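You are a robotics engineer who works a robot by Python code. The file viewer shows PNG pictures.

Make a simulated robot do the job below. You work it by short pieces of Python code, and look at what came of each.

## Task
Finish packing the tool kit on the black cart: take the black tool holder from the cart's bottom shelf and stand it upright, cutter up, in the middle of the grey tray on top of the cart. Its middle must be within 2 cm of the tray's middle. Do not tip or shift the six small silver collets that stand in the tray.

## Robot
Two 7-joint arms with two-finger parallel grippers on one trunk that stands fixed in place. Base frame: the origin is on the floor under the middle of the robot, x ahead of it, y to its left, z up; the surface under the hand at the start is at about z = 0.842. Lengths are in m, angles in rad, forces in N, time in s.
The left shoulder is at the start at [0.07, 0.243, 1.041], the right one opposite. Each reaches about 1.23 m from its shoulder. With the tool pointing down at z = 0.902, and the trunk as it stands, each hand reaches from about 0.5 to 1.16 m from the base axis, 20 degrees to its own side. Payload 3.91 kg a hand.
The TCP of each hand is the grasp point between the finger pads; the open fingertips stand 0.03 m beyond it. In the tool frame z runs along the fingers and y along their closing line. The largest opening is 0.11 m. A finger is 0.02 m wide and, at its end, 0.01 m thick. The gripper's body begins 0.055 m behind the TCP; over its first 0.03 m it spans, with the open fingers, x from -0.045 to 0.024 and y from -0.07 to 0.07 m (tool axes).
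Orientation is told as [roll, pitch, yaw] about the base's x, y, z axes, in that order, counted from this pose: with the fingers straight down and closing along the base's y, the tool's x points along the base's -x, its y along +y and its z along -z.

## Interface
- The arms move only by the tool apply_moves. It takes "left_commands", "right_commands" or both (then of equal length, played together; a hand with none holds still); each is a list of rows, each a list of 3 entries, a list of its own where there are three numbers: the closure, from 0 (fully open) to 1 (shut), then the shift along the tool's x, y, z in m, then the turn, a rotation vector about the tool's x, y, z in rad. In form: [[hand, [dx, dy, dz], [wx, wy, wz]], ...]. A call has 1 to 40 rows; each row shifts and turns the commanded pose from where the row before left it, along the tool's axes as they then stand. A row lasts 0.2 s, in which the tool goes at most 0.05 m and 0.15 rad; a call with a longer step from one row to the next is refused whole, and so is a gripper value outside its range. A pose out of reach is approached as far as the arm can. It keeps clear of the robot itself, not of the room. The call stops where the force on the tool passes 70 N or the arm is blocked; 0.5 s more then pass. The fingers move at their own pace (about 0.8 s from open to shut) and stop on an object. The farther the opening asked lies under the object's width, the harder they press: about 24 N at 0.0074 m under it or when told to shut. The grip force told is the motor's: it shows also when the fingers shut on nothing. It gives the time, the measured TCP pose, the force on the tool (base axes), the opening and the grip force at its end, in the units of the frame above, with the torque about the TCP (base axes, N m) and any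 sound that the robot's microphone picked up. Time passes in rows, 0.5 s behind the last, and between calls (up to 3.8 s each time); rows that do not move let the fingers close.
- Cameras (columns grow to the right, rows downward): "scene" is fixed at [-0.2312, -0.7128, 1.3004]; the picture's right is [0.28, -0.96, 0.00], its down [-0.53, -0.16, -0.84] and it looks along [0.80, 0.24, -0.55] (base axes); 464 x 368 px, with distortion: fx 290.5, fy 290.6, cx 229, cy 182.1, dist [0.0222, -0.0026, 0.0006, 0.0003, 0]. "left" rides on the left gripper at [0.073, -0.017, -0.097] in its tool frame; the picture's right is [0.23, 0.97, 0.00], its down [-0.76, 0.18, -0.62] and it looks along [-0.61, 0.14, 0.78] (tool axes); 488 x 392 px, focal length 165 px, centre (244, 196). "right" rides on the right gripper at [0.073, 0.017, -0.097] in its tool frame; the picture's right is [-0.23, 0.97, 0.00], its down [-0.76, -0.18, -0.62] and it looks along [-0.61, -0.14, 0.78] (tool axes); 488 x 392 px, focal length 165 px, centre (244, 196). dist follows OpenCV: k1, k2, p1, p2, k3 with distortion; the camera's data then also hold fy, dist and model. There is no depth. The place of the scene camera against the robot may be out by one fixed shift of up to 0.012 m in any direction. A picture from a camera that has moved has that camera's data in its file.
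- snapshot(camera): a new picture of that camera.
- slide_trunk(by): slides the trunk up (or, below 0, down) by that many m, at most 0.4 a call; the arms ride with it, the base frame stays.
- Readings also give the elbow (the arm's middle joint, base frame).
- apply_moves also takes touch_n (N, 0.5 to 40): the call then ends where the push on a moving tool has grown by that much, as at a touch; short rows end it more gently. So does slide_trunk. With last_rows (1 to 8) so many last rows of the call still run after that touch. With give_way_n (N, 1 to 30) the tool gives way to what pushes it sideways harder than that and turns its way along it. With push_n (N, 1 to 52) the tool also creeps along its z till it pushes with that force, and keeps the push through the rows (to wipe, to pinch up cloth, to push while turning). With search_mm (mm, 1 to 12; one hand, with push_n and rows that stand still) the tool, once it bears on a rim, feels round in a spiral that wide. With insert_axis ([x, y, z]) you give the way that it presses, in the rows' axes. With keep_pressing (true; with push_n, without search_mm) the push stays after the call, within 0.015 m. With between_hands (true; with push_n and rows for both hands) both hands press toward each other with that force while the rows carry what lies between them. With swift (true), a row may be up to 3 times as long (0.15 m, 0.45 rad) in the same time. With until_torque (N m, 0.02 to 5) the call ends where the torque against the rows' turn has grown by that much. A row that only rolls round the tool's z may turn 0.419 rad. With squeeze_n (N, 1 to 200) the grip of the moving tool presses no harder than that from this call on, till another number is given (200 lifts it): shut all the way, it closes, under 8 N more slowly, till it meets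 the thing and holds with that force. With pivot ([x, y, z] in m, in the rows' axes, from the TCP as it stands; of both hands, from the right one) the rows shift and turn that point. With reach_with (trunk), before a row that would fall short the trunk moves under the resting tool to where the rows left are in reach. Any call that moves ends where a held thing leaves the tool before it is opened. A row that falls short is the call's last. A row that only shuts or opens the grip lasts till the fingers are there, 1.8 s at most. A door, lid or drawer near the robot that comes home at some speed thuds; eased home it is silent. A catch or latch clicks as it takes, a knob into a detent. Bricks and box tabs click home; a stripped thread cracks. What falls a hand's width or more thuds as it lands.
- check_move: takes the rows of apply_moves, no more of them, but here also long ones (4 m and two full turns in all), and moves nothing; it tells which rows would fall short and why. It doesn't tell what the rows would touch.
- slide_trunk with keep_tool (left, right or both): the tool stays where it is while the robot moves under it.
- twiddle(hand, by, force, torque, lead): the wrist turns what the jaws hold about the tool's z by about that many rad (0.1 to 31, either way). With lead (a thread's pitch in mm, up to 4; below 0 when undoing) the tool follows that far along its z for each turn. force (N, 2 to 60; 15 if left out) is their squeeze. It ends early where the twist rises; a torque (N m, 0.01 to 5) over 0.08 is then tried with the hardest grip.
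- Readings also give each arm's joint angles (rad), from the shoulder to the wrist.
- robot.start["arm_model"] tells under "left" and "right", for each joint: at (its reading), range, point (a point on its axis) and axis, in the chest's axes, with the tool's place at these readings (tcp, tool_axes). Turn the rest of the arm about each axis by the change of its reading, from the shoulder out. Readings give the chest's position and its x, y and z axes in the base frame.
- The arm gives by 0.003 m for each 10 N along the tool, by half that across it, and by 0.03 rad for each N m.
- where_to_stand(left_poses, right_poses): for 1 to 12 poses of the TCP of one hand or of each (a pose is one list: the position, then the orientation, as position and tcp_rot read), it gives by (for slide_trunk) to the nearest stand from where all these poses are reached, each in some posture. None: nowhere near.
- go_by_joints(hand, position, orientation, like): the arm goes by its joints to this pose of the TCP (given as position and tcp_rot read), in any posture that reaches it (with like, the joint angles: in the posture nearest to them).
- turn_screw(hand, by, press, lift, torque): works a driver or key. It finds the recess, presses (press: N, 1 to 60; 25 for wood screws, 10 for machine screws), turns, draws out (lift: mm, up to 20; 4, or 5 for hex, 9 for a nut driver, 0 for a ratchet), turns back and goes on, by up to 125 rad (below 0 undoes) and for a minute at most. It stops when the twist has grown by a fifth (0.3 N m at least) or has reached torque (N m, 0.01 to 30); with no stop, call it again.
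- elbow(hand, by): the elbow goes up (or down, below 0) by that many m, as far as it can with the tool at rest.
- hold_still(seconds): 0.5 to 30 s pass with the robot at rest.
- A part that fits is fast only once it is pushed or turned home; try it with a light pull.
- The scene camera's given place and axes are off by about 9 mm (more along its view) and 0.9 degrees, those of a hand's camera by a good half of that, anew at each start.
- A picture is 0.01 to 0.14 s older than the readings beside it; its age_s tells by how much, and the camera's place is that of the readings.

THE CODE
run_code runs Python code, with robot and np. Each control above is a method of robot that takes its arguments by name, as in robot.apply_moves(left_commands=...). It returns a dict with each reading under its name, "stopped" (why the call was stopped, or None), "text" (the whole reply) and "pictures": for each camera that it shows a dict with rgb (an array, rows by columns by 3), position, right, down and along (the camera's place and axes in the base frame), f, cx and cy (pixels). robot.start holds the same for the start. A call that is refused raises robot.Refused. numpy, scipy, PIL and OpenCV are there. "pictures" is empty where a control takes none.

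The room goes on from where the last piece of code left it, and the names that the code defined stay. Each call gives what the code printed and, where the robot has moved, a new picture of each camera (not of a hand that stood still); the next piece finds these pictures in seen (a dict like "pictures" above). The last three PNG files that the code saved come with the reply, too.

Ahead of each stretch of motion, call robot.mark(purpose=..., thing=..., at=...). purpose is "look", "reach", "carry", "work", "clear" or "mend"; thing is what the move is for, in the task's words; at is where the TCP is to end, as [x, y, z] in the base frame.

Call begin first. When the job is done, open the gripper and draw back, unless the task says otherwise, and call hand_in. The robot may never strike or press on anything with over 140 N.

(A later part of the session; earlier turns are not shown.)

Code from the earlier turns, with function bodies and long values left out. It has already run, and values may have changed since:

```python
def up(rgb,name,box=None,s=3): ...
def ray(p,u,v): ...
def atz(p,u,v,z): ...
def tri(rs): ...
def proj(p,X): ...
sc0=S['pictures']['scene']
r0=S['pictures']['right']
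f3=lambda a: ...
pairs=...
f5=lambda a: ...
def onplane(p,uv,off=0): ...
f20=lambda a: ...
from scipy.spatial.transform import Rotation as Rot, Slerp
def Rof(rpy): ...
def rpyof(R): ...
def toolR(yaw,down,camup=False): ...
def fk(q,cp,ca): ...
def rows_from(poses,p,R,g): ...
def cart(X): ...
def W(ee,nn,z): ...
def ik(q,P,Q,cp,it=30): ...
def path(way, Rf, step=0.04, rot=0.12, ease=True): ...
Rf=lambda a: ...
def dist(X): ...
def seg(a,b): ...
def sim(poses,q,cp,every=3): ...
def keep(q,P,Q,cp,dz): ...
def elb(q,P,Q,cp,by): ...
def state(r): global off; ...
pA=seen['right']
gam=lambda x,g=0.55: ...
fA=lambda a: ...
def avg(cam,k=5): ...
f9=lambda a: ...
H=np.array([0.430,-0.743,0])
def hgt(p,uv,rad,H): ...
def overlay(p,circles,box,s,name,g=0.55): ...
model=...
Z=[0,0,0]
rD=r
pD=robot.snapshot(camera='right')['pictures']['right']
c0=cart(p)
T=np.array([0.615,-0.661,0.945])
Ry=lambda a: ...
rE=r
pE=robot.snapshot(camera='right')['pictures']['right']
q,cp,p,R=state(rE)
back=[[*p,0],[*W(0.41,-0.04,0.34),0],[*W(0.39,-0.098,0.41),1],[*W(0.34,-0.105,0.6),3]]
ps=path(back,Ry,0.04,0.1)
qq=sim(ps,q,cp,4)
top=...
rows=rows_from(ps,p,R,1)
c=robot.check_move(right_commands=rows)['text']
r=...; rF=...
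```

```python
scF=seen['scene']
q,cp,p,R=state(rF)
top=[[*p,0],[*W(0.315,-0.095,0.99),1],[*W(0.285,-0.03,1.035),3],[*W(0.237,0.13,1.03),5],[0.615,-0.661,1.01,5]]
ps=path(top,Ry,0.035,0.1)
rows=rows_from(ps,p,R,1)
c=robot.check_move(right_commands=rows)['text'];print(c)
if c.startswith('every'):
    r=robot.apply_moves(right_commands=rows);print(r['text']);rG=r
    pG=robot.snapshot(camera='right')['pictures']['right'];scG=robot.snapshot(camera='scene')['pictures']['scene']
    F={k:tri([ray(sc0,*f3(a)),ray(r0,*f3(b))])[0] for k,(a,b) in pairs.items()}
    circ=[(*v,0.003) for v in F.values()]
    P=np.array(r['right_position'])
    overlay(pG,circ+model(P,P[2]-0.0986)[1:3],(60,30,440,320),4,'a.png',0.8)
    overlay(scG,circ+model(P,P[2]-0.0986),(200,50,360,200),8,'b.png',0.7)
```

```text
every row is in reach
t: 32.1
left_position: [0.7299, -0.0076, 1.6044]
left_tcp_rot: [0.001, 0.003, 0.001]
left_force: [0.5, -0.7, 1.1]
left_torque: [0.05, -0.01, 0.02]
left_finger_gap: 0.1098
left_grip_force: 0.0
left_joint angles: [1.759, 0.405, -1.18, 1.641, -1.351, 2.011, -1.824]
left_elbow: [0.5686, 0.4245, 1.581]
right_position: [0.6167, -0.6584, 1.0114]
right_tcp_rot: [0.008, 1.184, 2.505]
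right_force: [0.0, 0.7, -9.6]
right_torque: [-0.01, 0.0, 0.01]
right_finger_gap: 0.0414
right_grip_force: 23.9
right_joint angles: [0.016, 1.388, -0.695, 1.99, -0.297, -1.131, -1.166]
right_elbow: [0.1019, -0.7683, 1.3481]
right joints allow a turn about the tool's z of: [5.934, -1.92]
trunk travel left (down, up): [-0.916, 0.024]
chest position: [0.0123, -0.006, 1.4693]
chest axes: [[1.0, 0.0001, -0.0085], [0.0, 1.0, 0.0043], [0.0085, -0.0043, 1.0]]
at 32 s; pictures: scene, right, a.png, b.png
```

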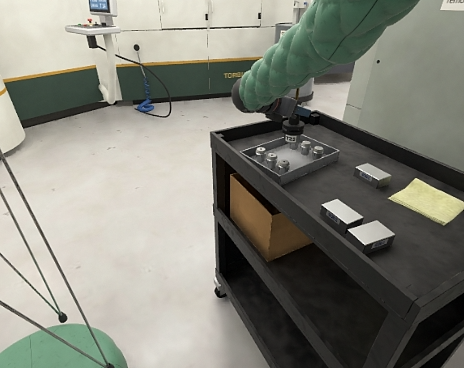

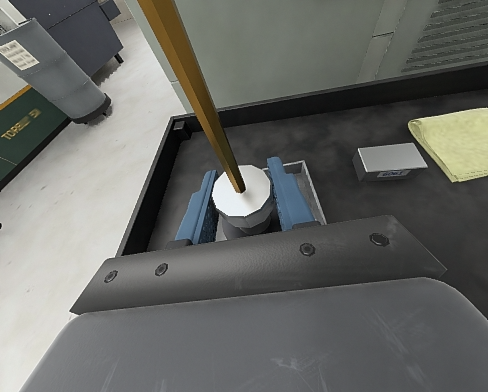

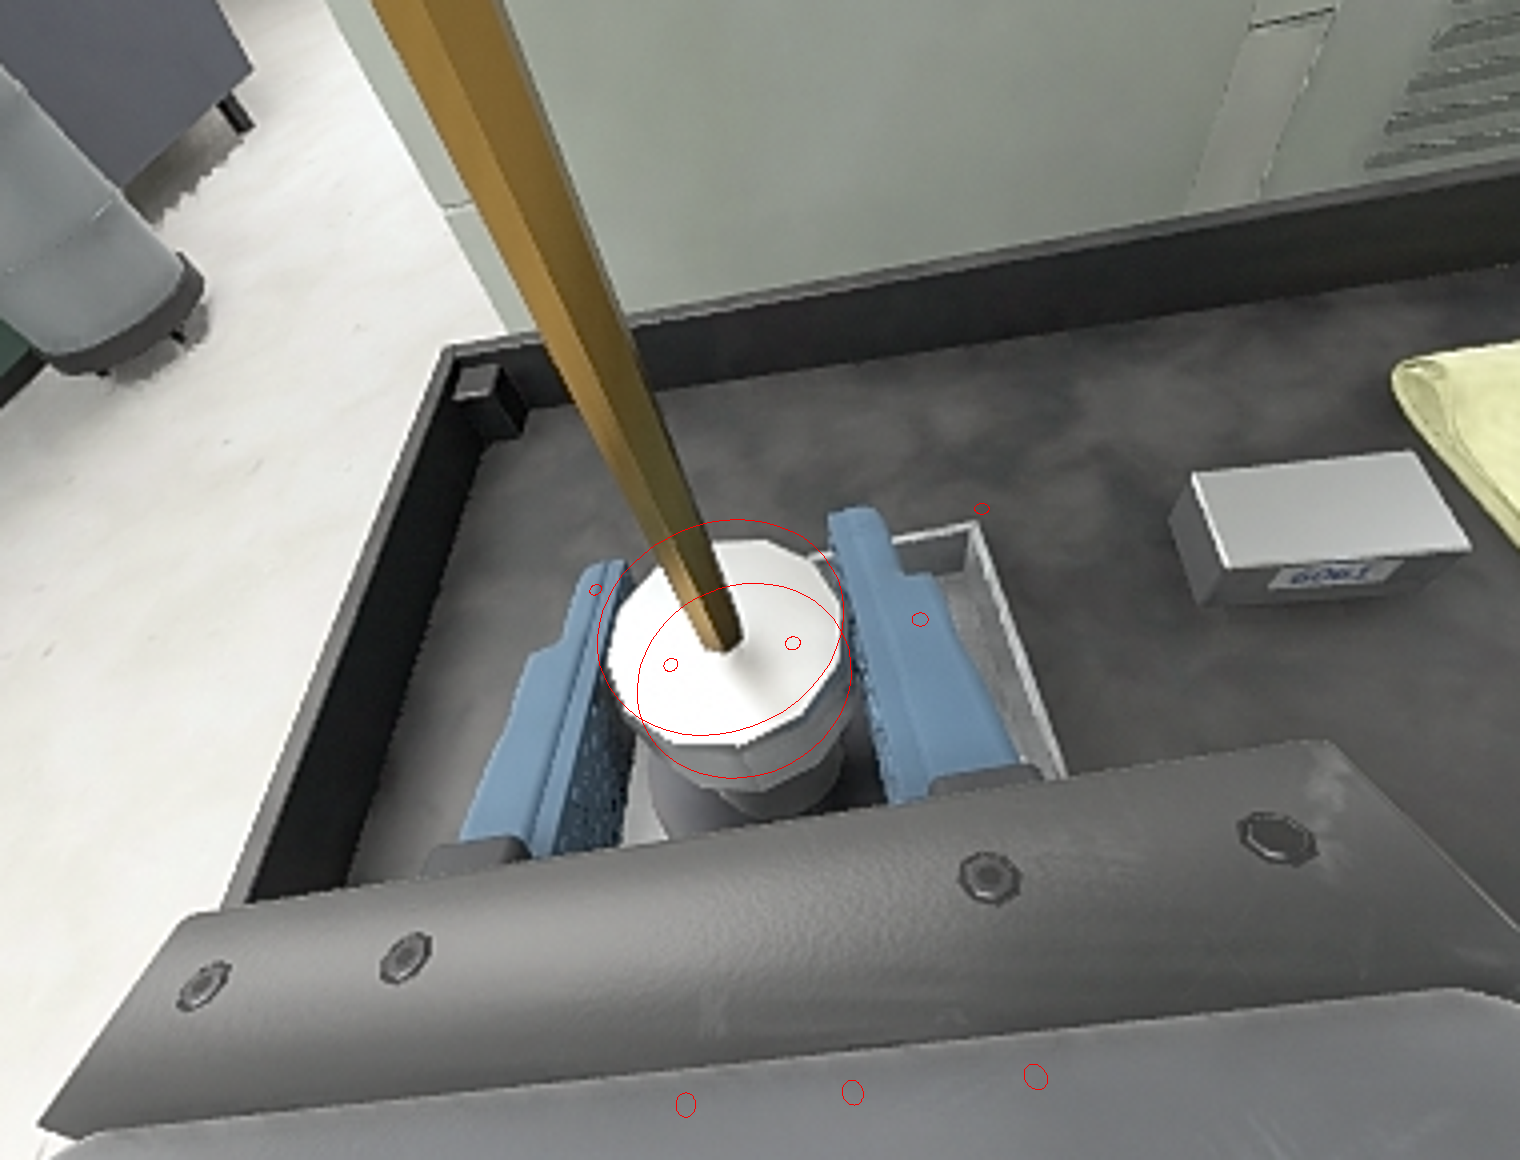

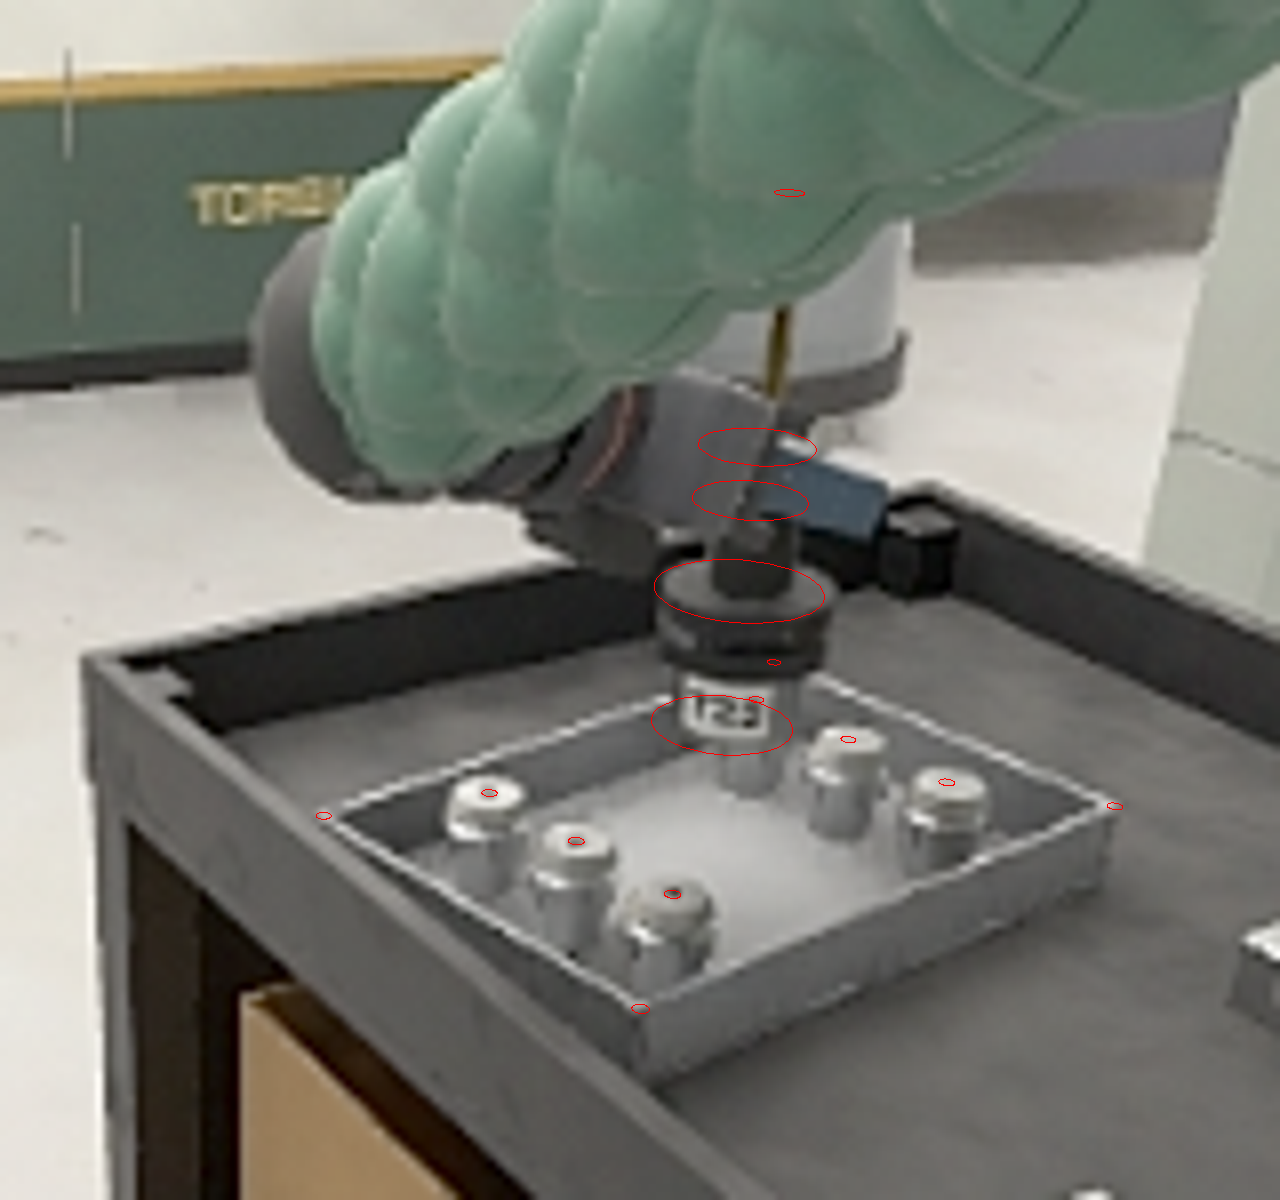

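```python
q,cp,p,R=state(rG)
tg=np.array([0.614,-0.6585,0.960])
ps=[(p+(tg-p)*s,R) for s in (0.2,0.55,0.85,1.0)]
r=robot.apply_moves(right_commands=rows_from(ps,p,R,1));print(r['stopped'],r['right_position'],r['right_force'])
if r['stopped'] is None and r['right_force'][2]<-7:
    R=Rof(r['right_tcp_rot'])
    d=list(map(float,R.T@np.array([0,0,-0.002])))
    r=robot.apply_moves(right_commands=[[1,d,Z]]*15,touch_n=7);print(r['text']);rH=r
scH=robot.snapshot(camera='scene')['pictures']['scene']
P=np.array(r['right_position'])
overlay(scH,circ+model(P,P[2]-0.0986),(200,50,360,200),8,'b.png',0.7)
```

```text
None [0.6135, -0.6588, 0.9587] [0.3, 0.6, -9.8]
t: 36.3
left_position: [0.7303, -0.0081, 1.604]
left_tcp_rot: [0.003, 0.003, 0.001]
left_force: [-0.9, -0.8, -0.7]
left_torque: [0.02, 0.02, 0.0]
left_finger_gap: 0.1098
left_grip_force: 0.0
left_joint angles: [1.759, 0.403, -1.182, 1.637, -1.353, 2.011, -1.824]
left_elbow: [0.5682, 0.4238, 1.58]
right_position: [0.6134, -0.6575, 0.9432]
right_tcp_rot: [0.004, 1.181, 2.504]
right_force: [-1.3, 0.3, -8.1]
right_torque: [0.05, 0.0, 0.0]
right_finger_gap: 0.0414
right_grip_force: 23.8
right_joint angles: [0.002, 1.288, -0.721, 1.892, -0.389, -1.098, -1.143]
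right_elbow: [0.0972, -0.755, 1.2946]
right joints allow a turn about the tool's z of: [5.585, -1.92]
trunk travel left (down, up): [-0.915, 0.025]
chest position: [0.0125, -0.0061, 1.4692]
chest axes: [[1.0, 0.0, -0.0086], [0.0, 1.0, 0.0044], [0.0086, -0.0044, 1.0]]
stopped in row 10 (right hand): the force on the tool changed by as much as was asked; the commanded pose now lies on the row's line, as far along as the tool got
at 36 s; pictures: scene, right, b.png
```

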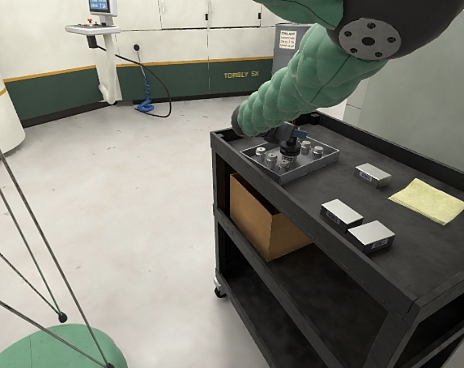

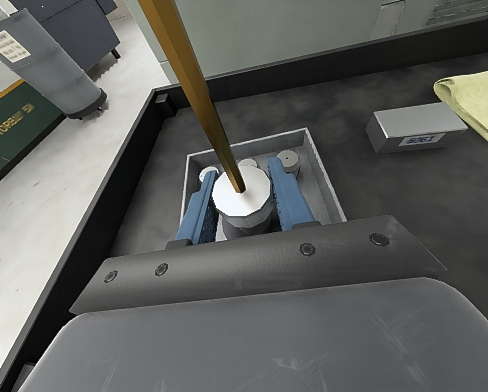

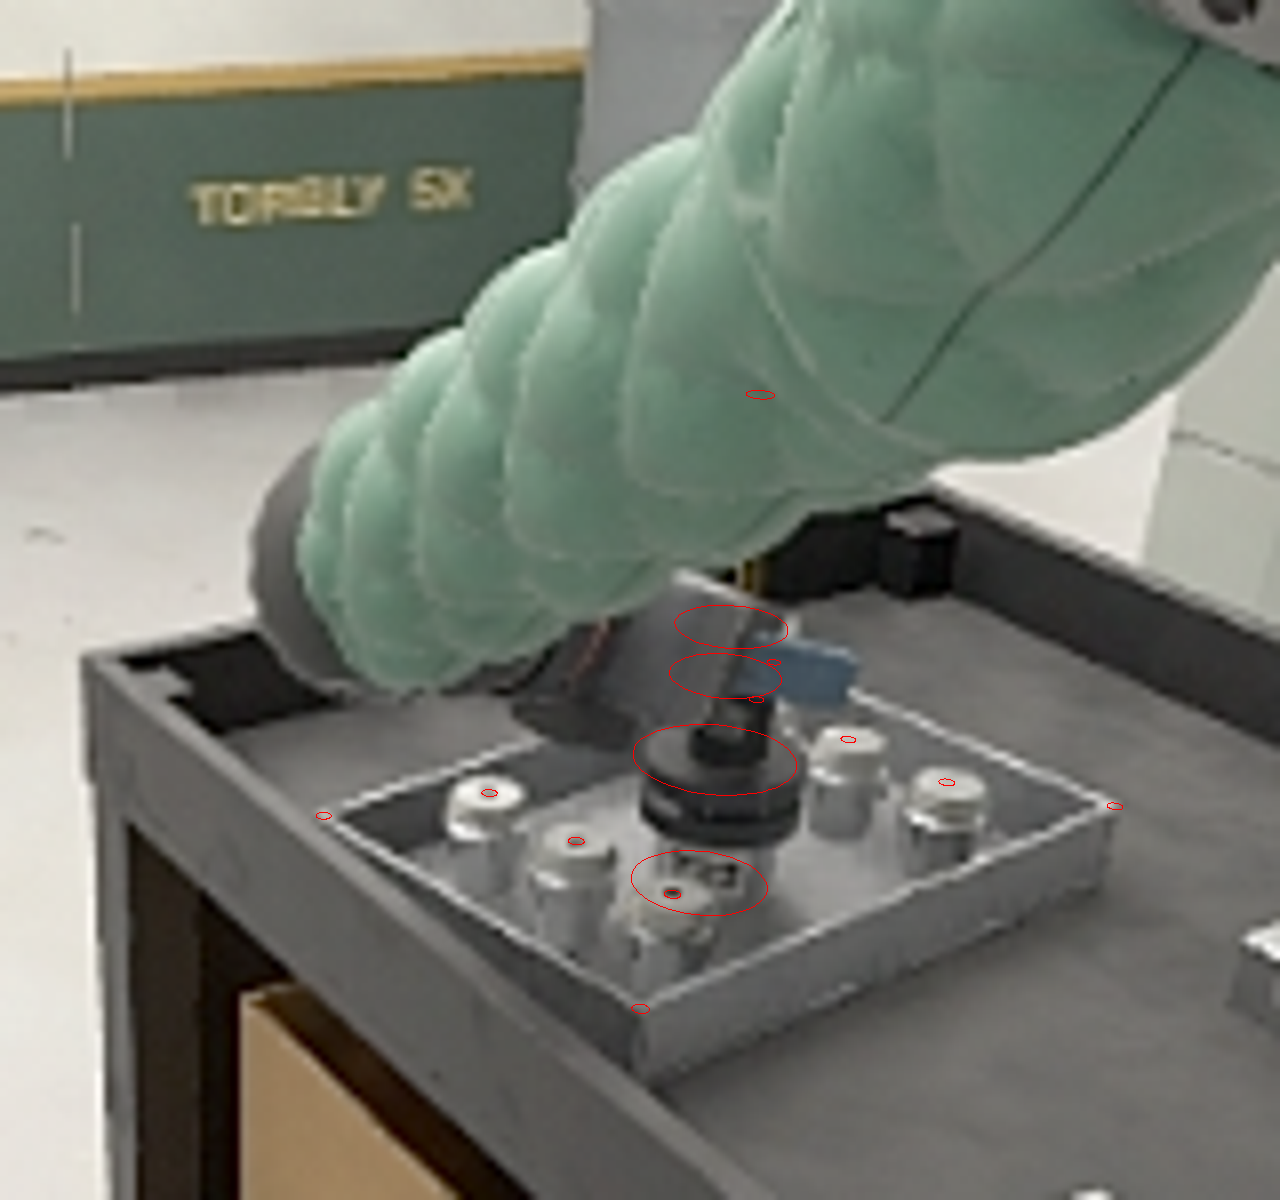

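```python
pH=seen['right']
a=atz(pH,307,127,0.876);b=atz(pH,186.5,154.5,0.876);u=(b-a)/np.linalg.norm(b-a)
cen=(a+b)/2+0.13*np.array([-u[1],u[0],0]);print(a,b,np.linalg.norm(b-a),cen,atz(pH,241,191,0.9545))
R=Rof(rH['right_tcp_rot'])
d=list(map(float,R.T@np.array([0,0,-0.0013])))
r=robot.apply_moves(right_commands=[[1,d,Z]]);print(r['stopped'],r['right_position'],r['right_force'],r['right_torque']);rI=r
```

```text
[ 0.6648 -0.8078  0.876 ] [ 0.7741 -0.661   0.876 ] 0.18305817299871857 [ 0.6152 -0.6568  0.876 ] [ 0.6107 -0.6579  0.9545]
None [0.6134, -0.6577, 0.9432] [-1.4, -0.7, -2.9] [0.09, 0.05, 0.03]
at 37 s; pictures: scene
```

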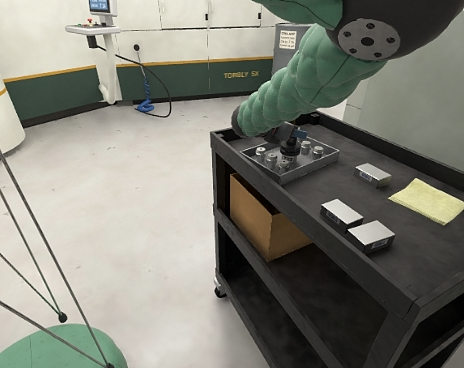

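```python
q,cp,p,R=state(rI)
rows=[[0.3,Z,Z],[0.1,[0,0,-0.012],Z],[0,[0.001,0,-0.028],Z],[0,[0.006,0,-0.04],Z],[0,[0.012,0,-0.04],Z],[0,[0.01,0,-0.028],Z],[0,[0.004,0,-0.012],Z]]
end=p+R@np.sum([x[1] for x in rows],0)
c=robot.check_move(right_commands=rows)['text'];print(c,end)
if c.startswith('every'):
    robot.mark(purpose='clear',thing='black tool holder',at=list(map(float,end)))
    r=robot.apply_moves(right_commands=rows);print(r['text'])
pJ=robot.snapshot(camera='right')['pictures']['right'];scJ=robot.snapshot(camera='scene')['pictures']['scene']
Tm=np.mean([F[k] for k in ('t1','t2','t3','t4')],0)
overlay(pJ,circ+model(Tm,0.8446),(130,20,380,270),5,'a.png',0.8)
overlay(scJ,circ+model(Tm,0.8446),(200,50,360,200),8,'b.png',0.7)
```

```text
every row is in reach [ 0.5048 -0.5764  1.0343]
t: 39.7
left_position: [0.7296, -0.0081, 1.6045]
left_tcp_rot: [0.001, 0.003, 0.001]
left_force: [0.4, -0.5, 0.7]
left_torque: [0.02, 0.0, 0.01]
left_finger_gap: 0.1098
left_grip_force: 0.1
left_joint angles: [1.759, 0.401, -1.182, 1.634, -1.353, 2.011, -1.826]
left_elbow: [0.5729, 0.4188, 1.58]
right_position: [0.5041, -0.5767, 1.0335]
right_tcp_rot: [0.005, 1.182, 2.505]
right_force: [0.1, -0.6, -0.1]
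right_torque: [-0.03, 0.0, -0.04]
right_finger_gap: 0.1101
right_grip_force: 0.0
right_joint angles: [-0.133, 1.487, -0.738, 2.26, -0.382, -1.372, -1.038]
right_elbow: [0.0893, -0.7792, 1.3987]
right joints allow a turn about the tool's z of: [6.109, -1.92]
trunk travel left (down, up): [-0.915, 0.025]
chest position: [0.0103, -0.0052, 1.4696]
chest axes: [[1.0, 0.0, -0.0075], [0.0, 1.0, 0.0034], [0.0075, -0.0034, 1.0]]
at 40 s; pictures: scene, right, a.png, b.png
```

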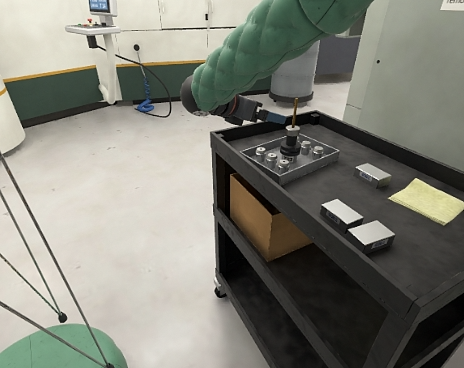

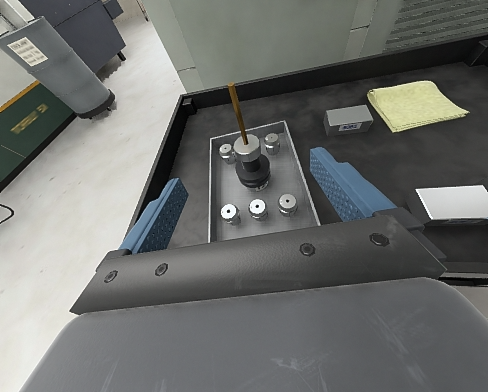

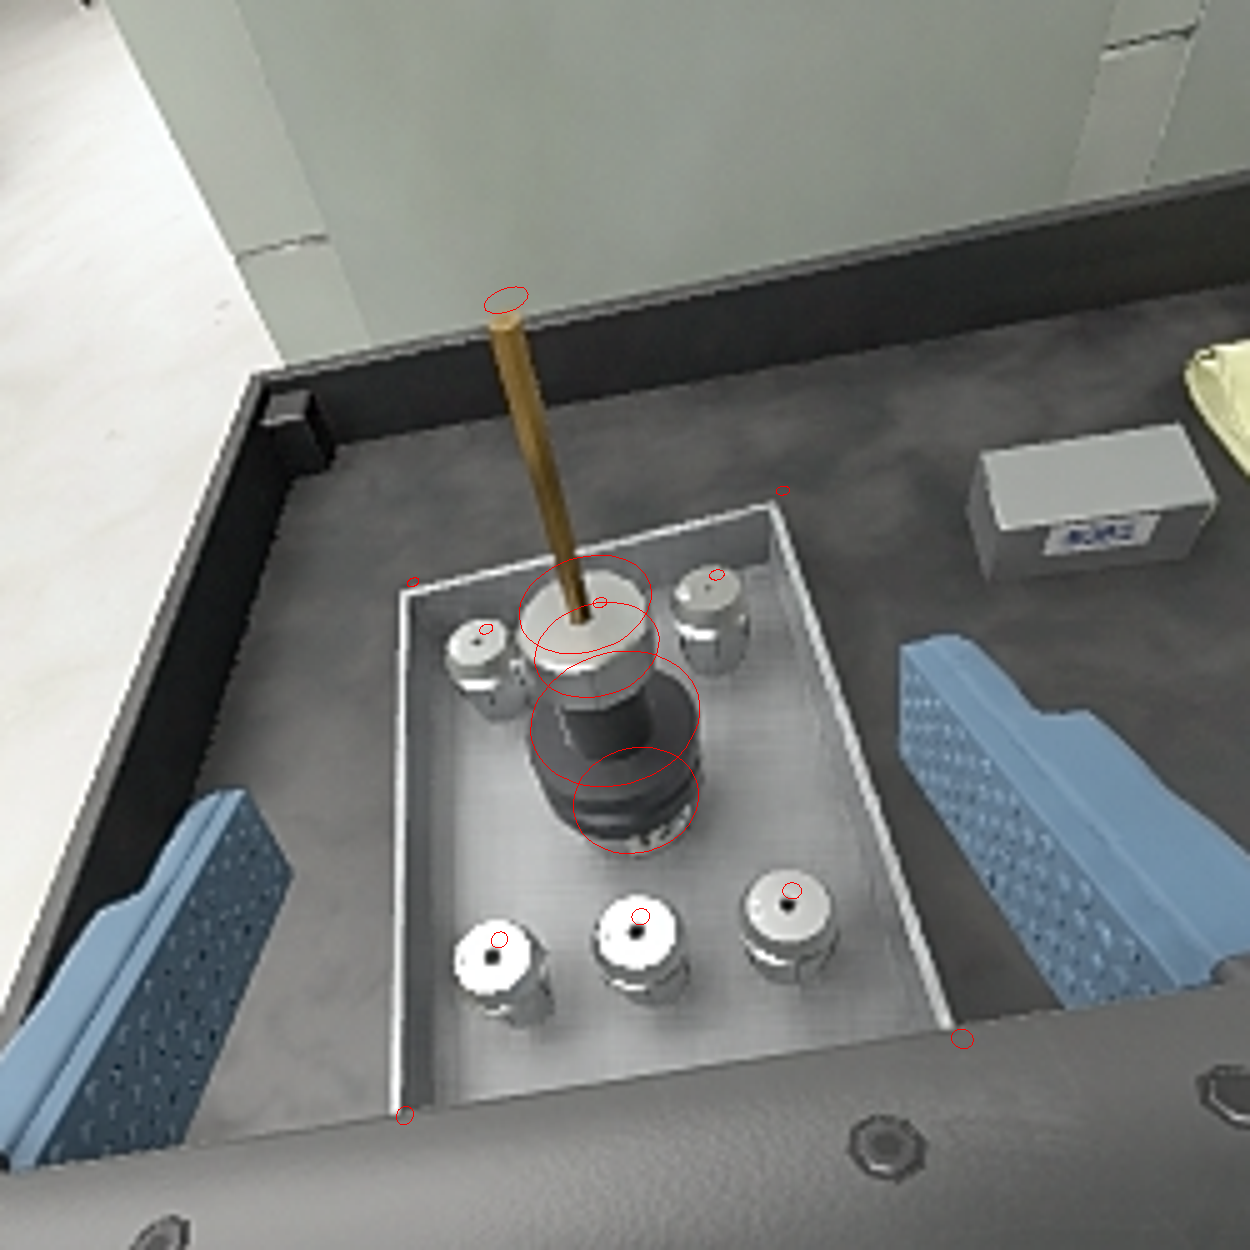

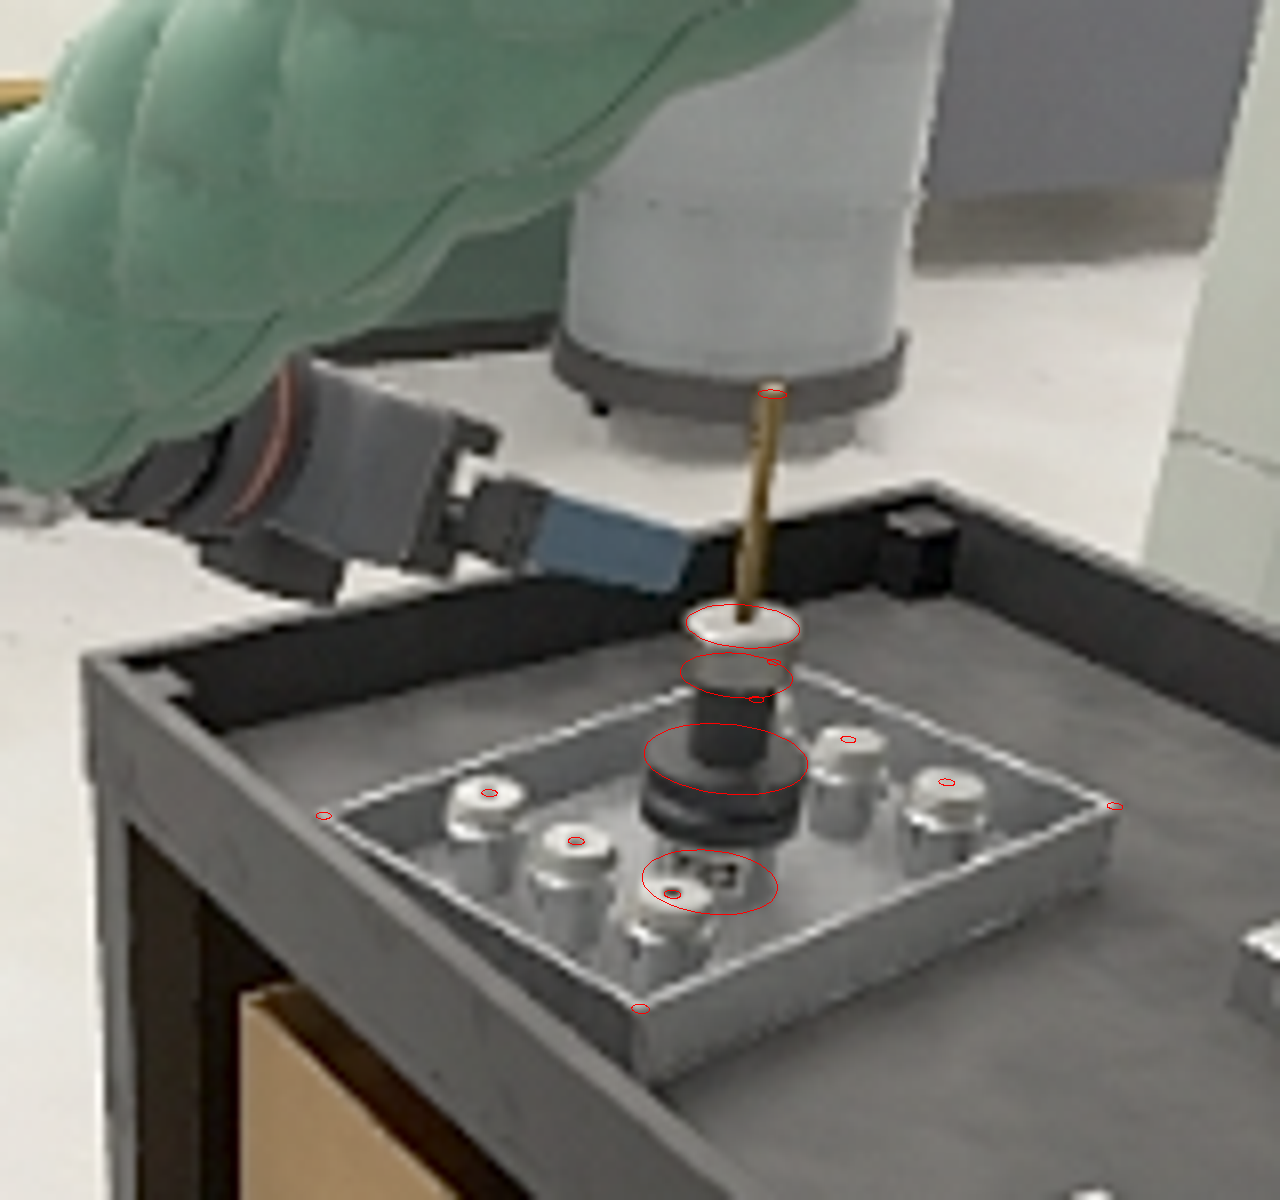

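Request:
hand_in()

```text
Handed in.
```

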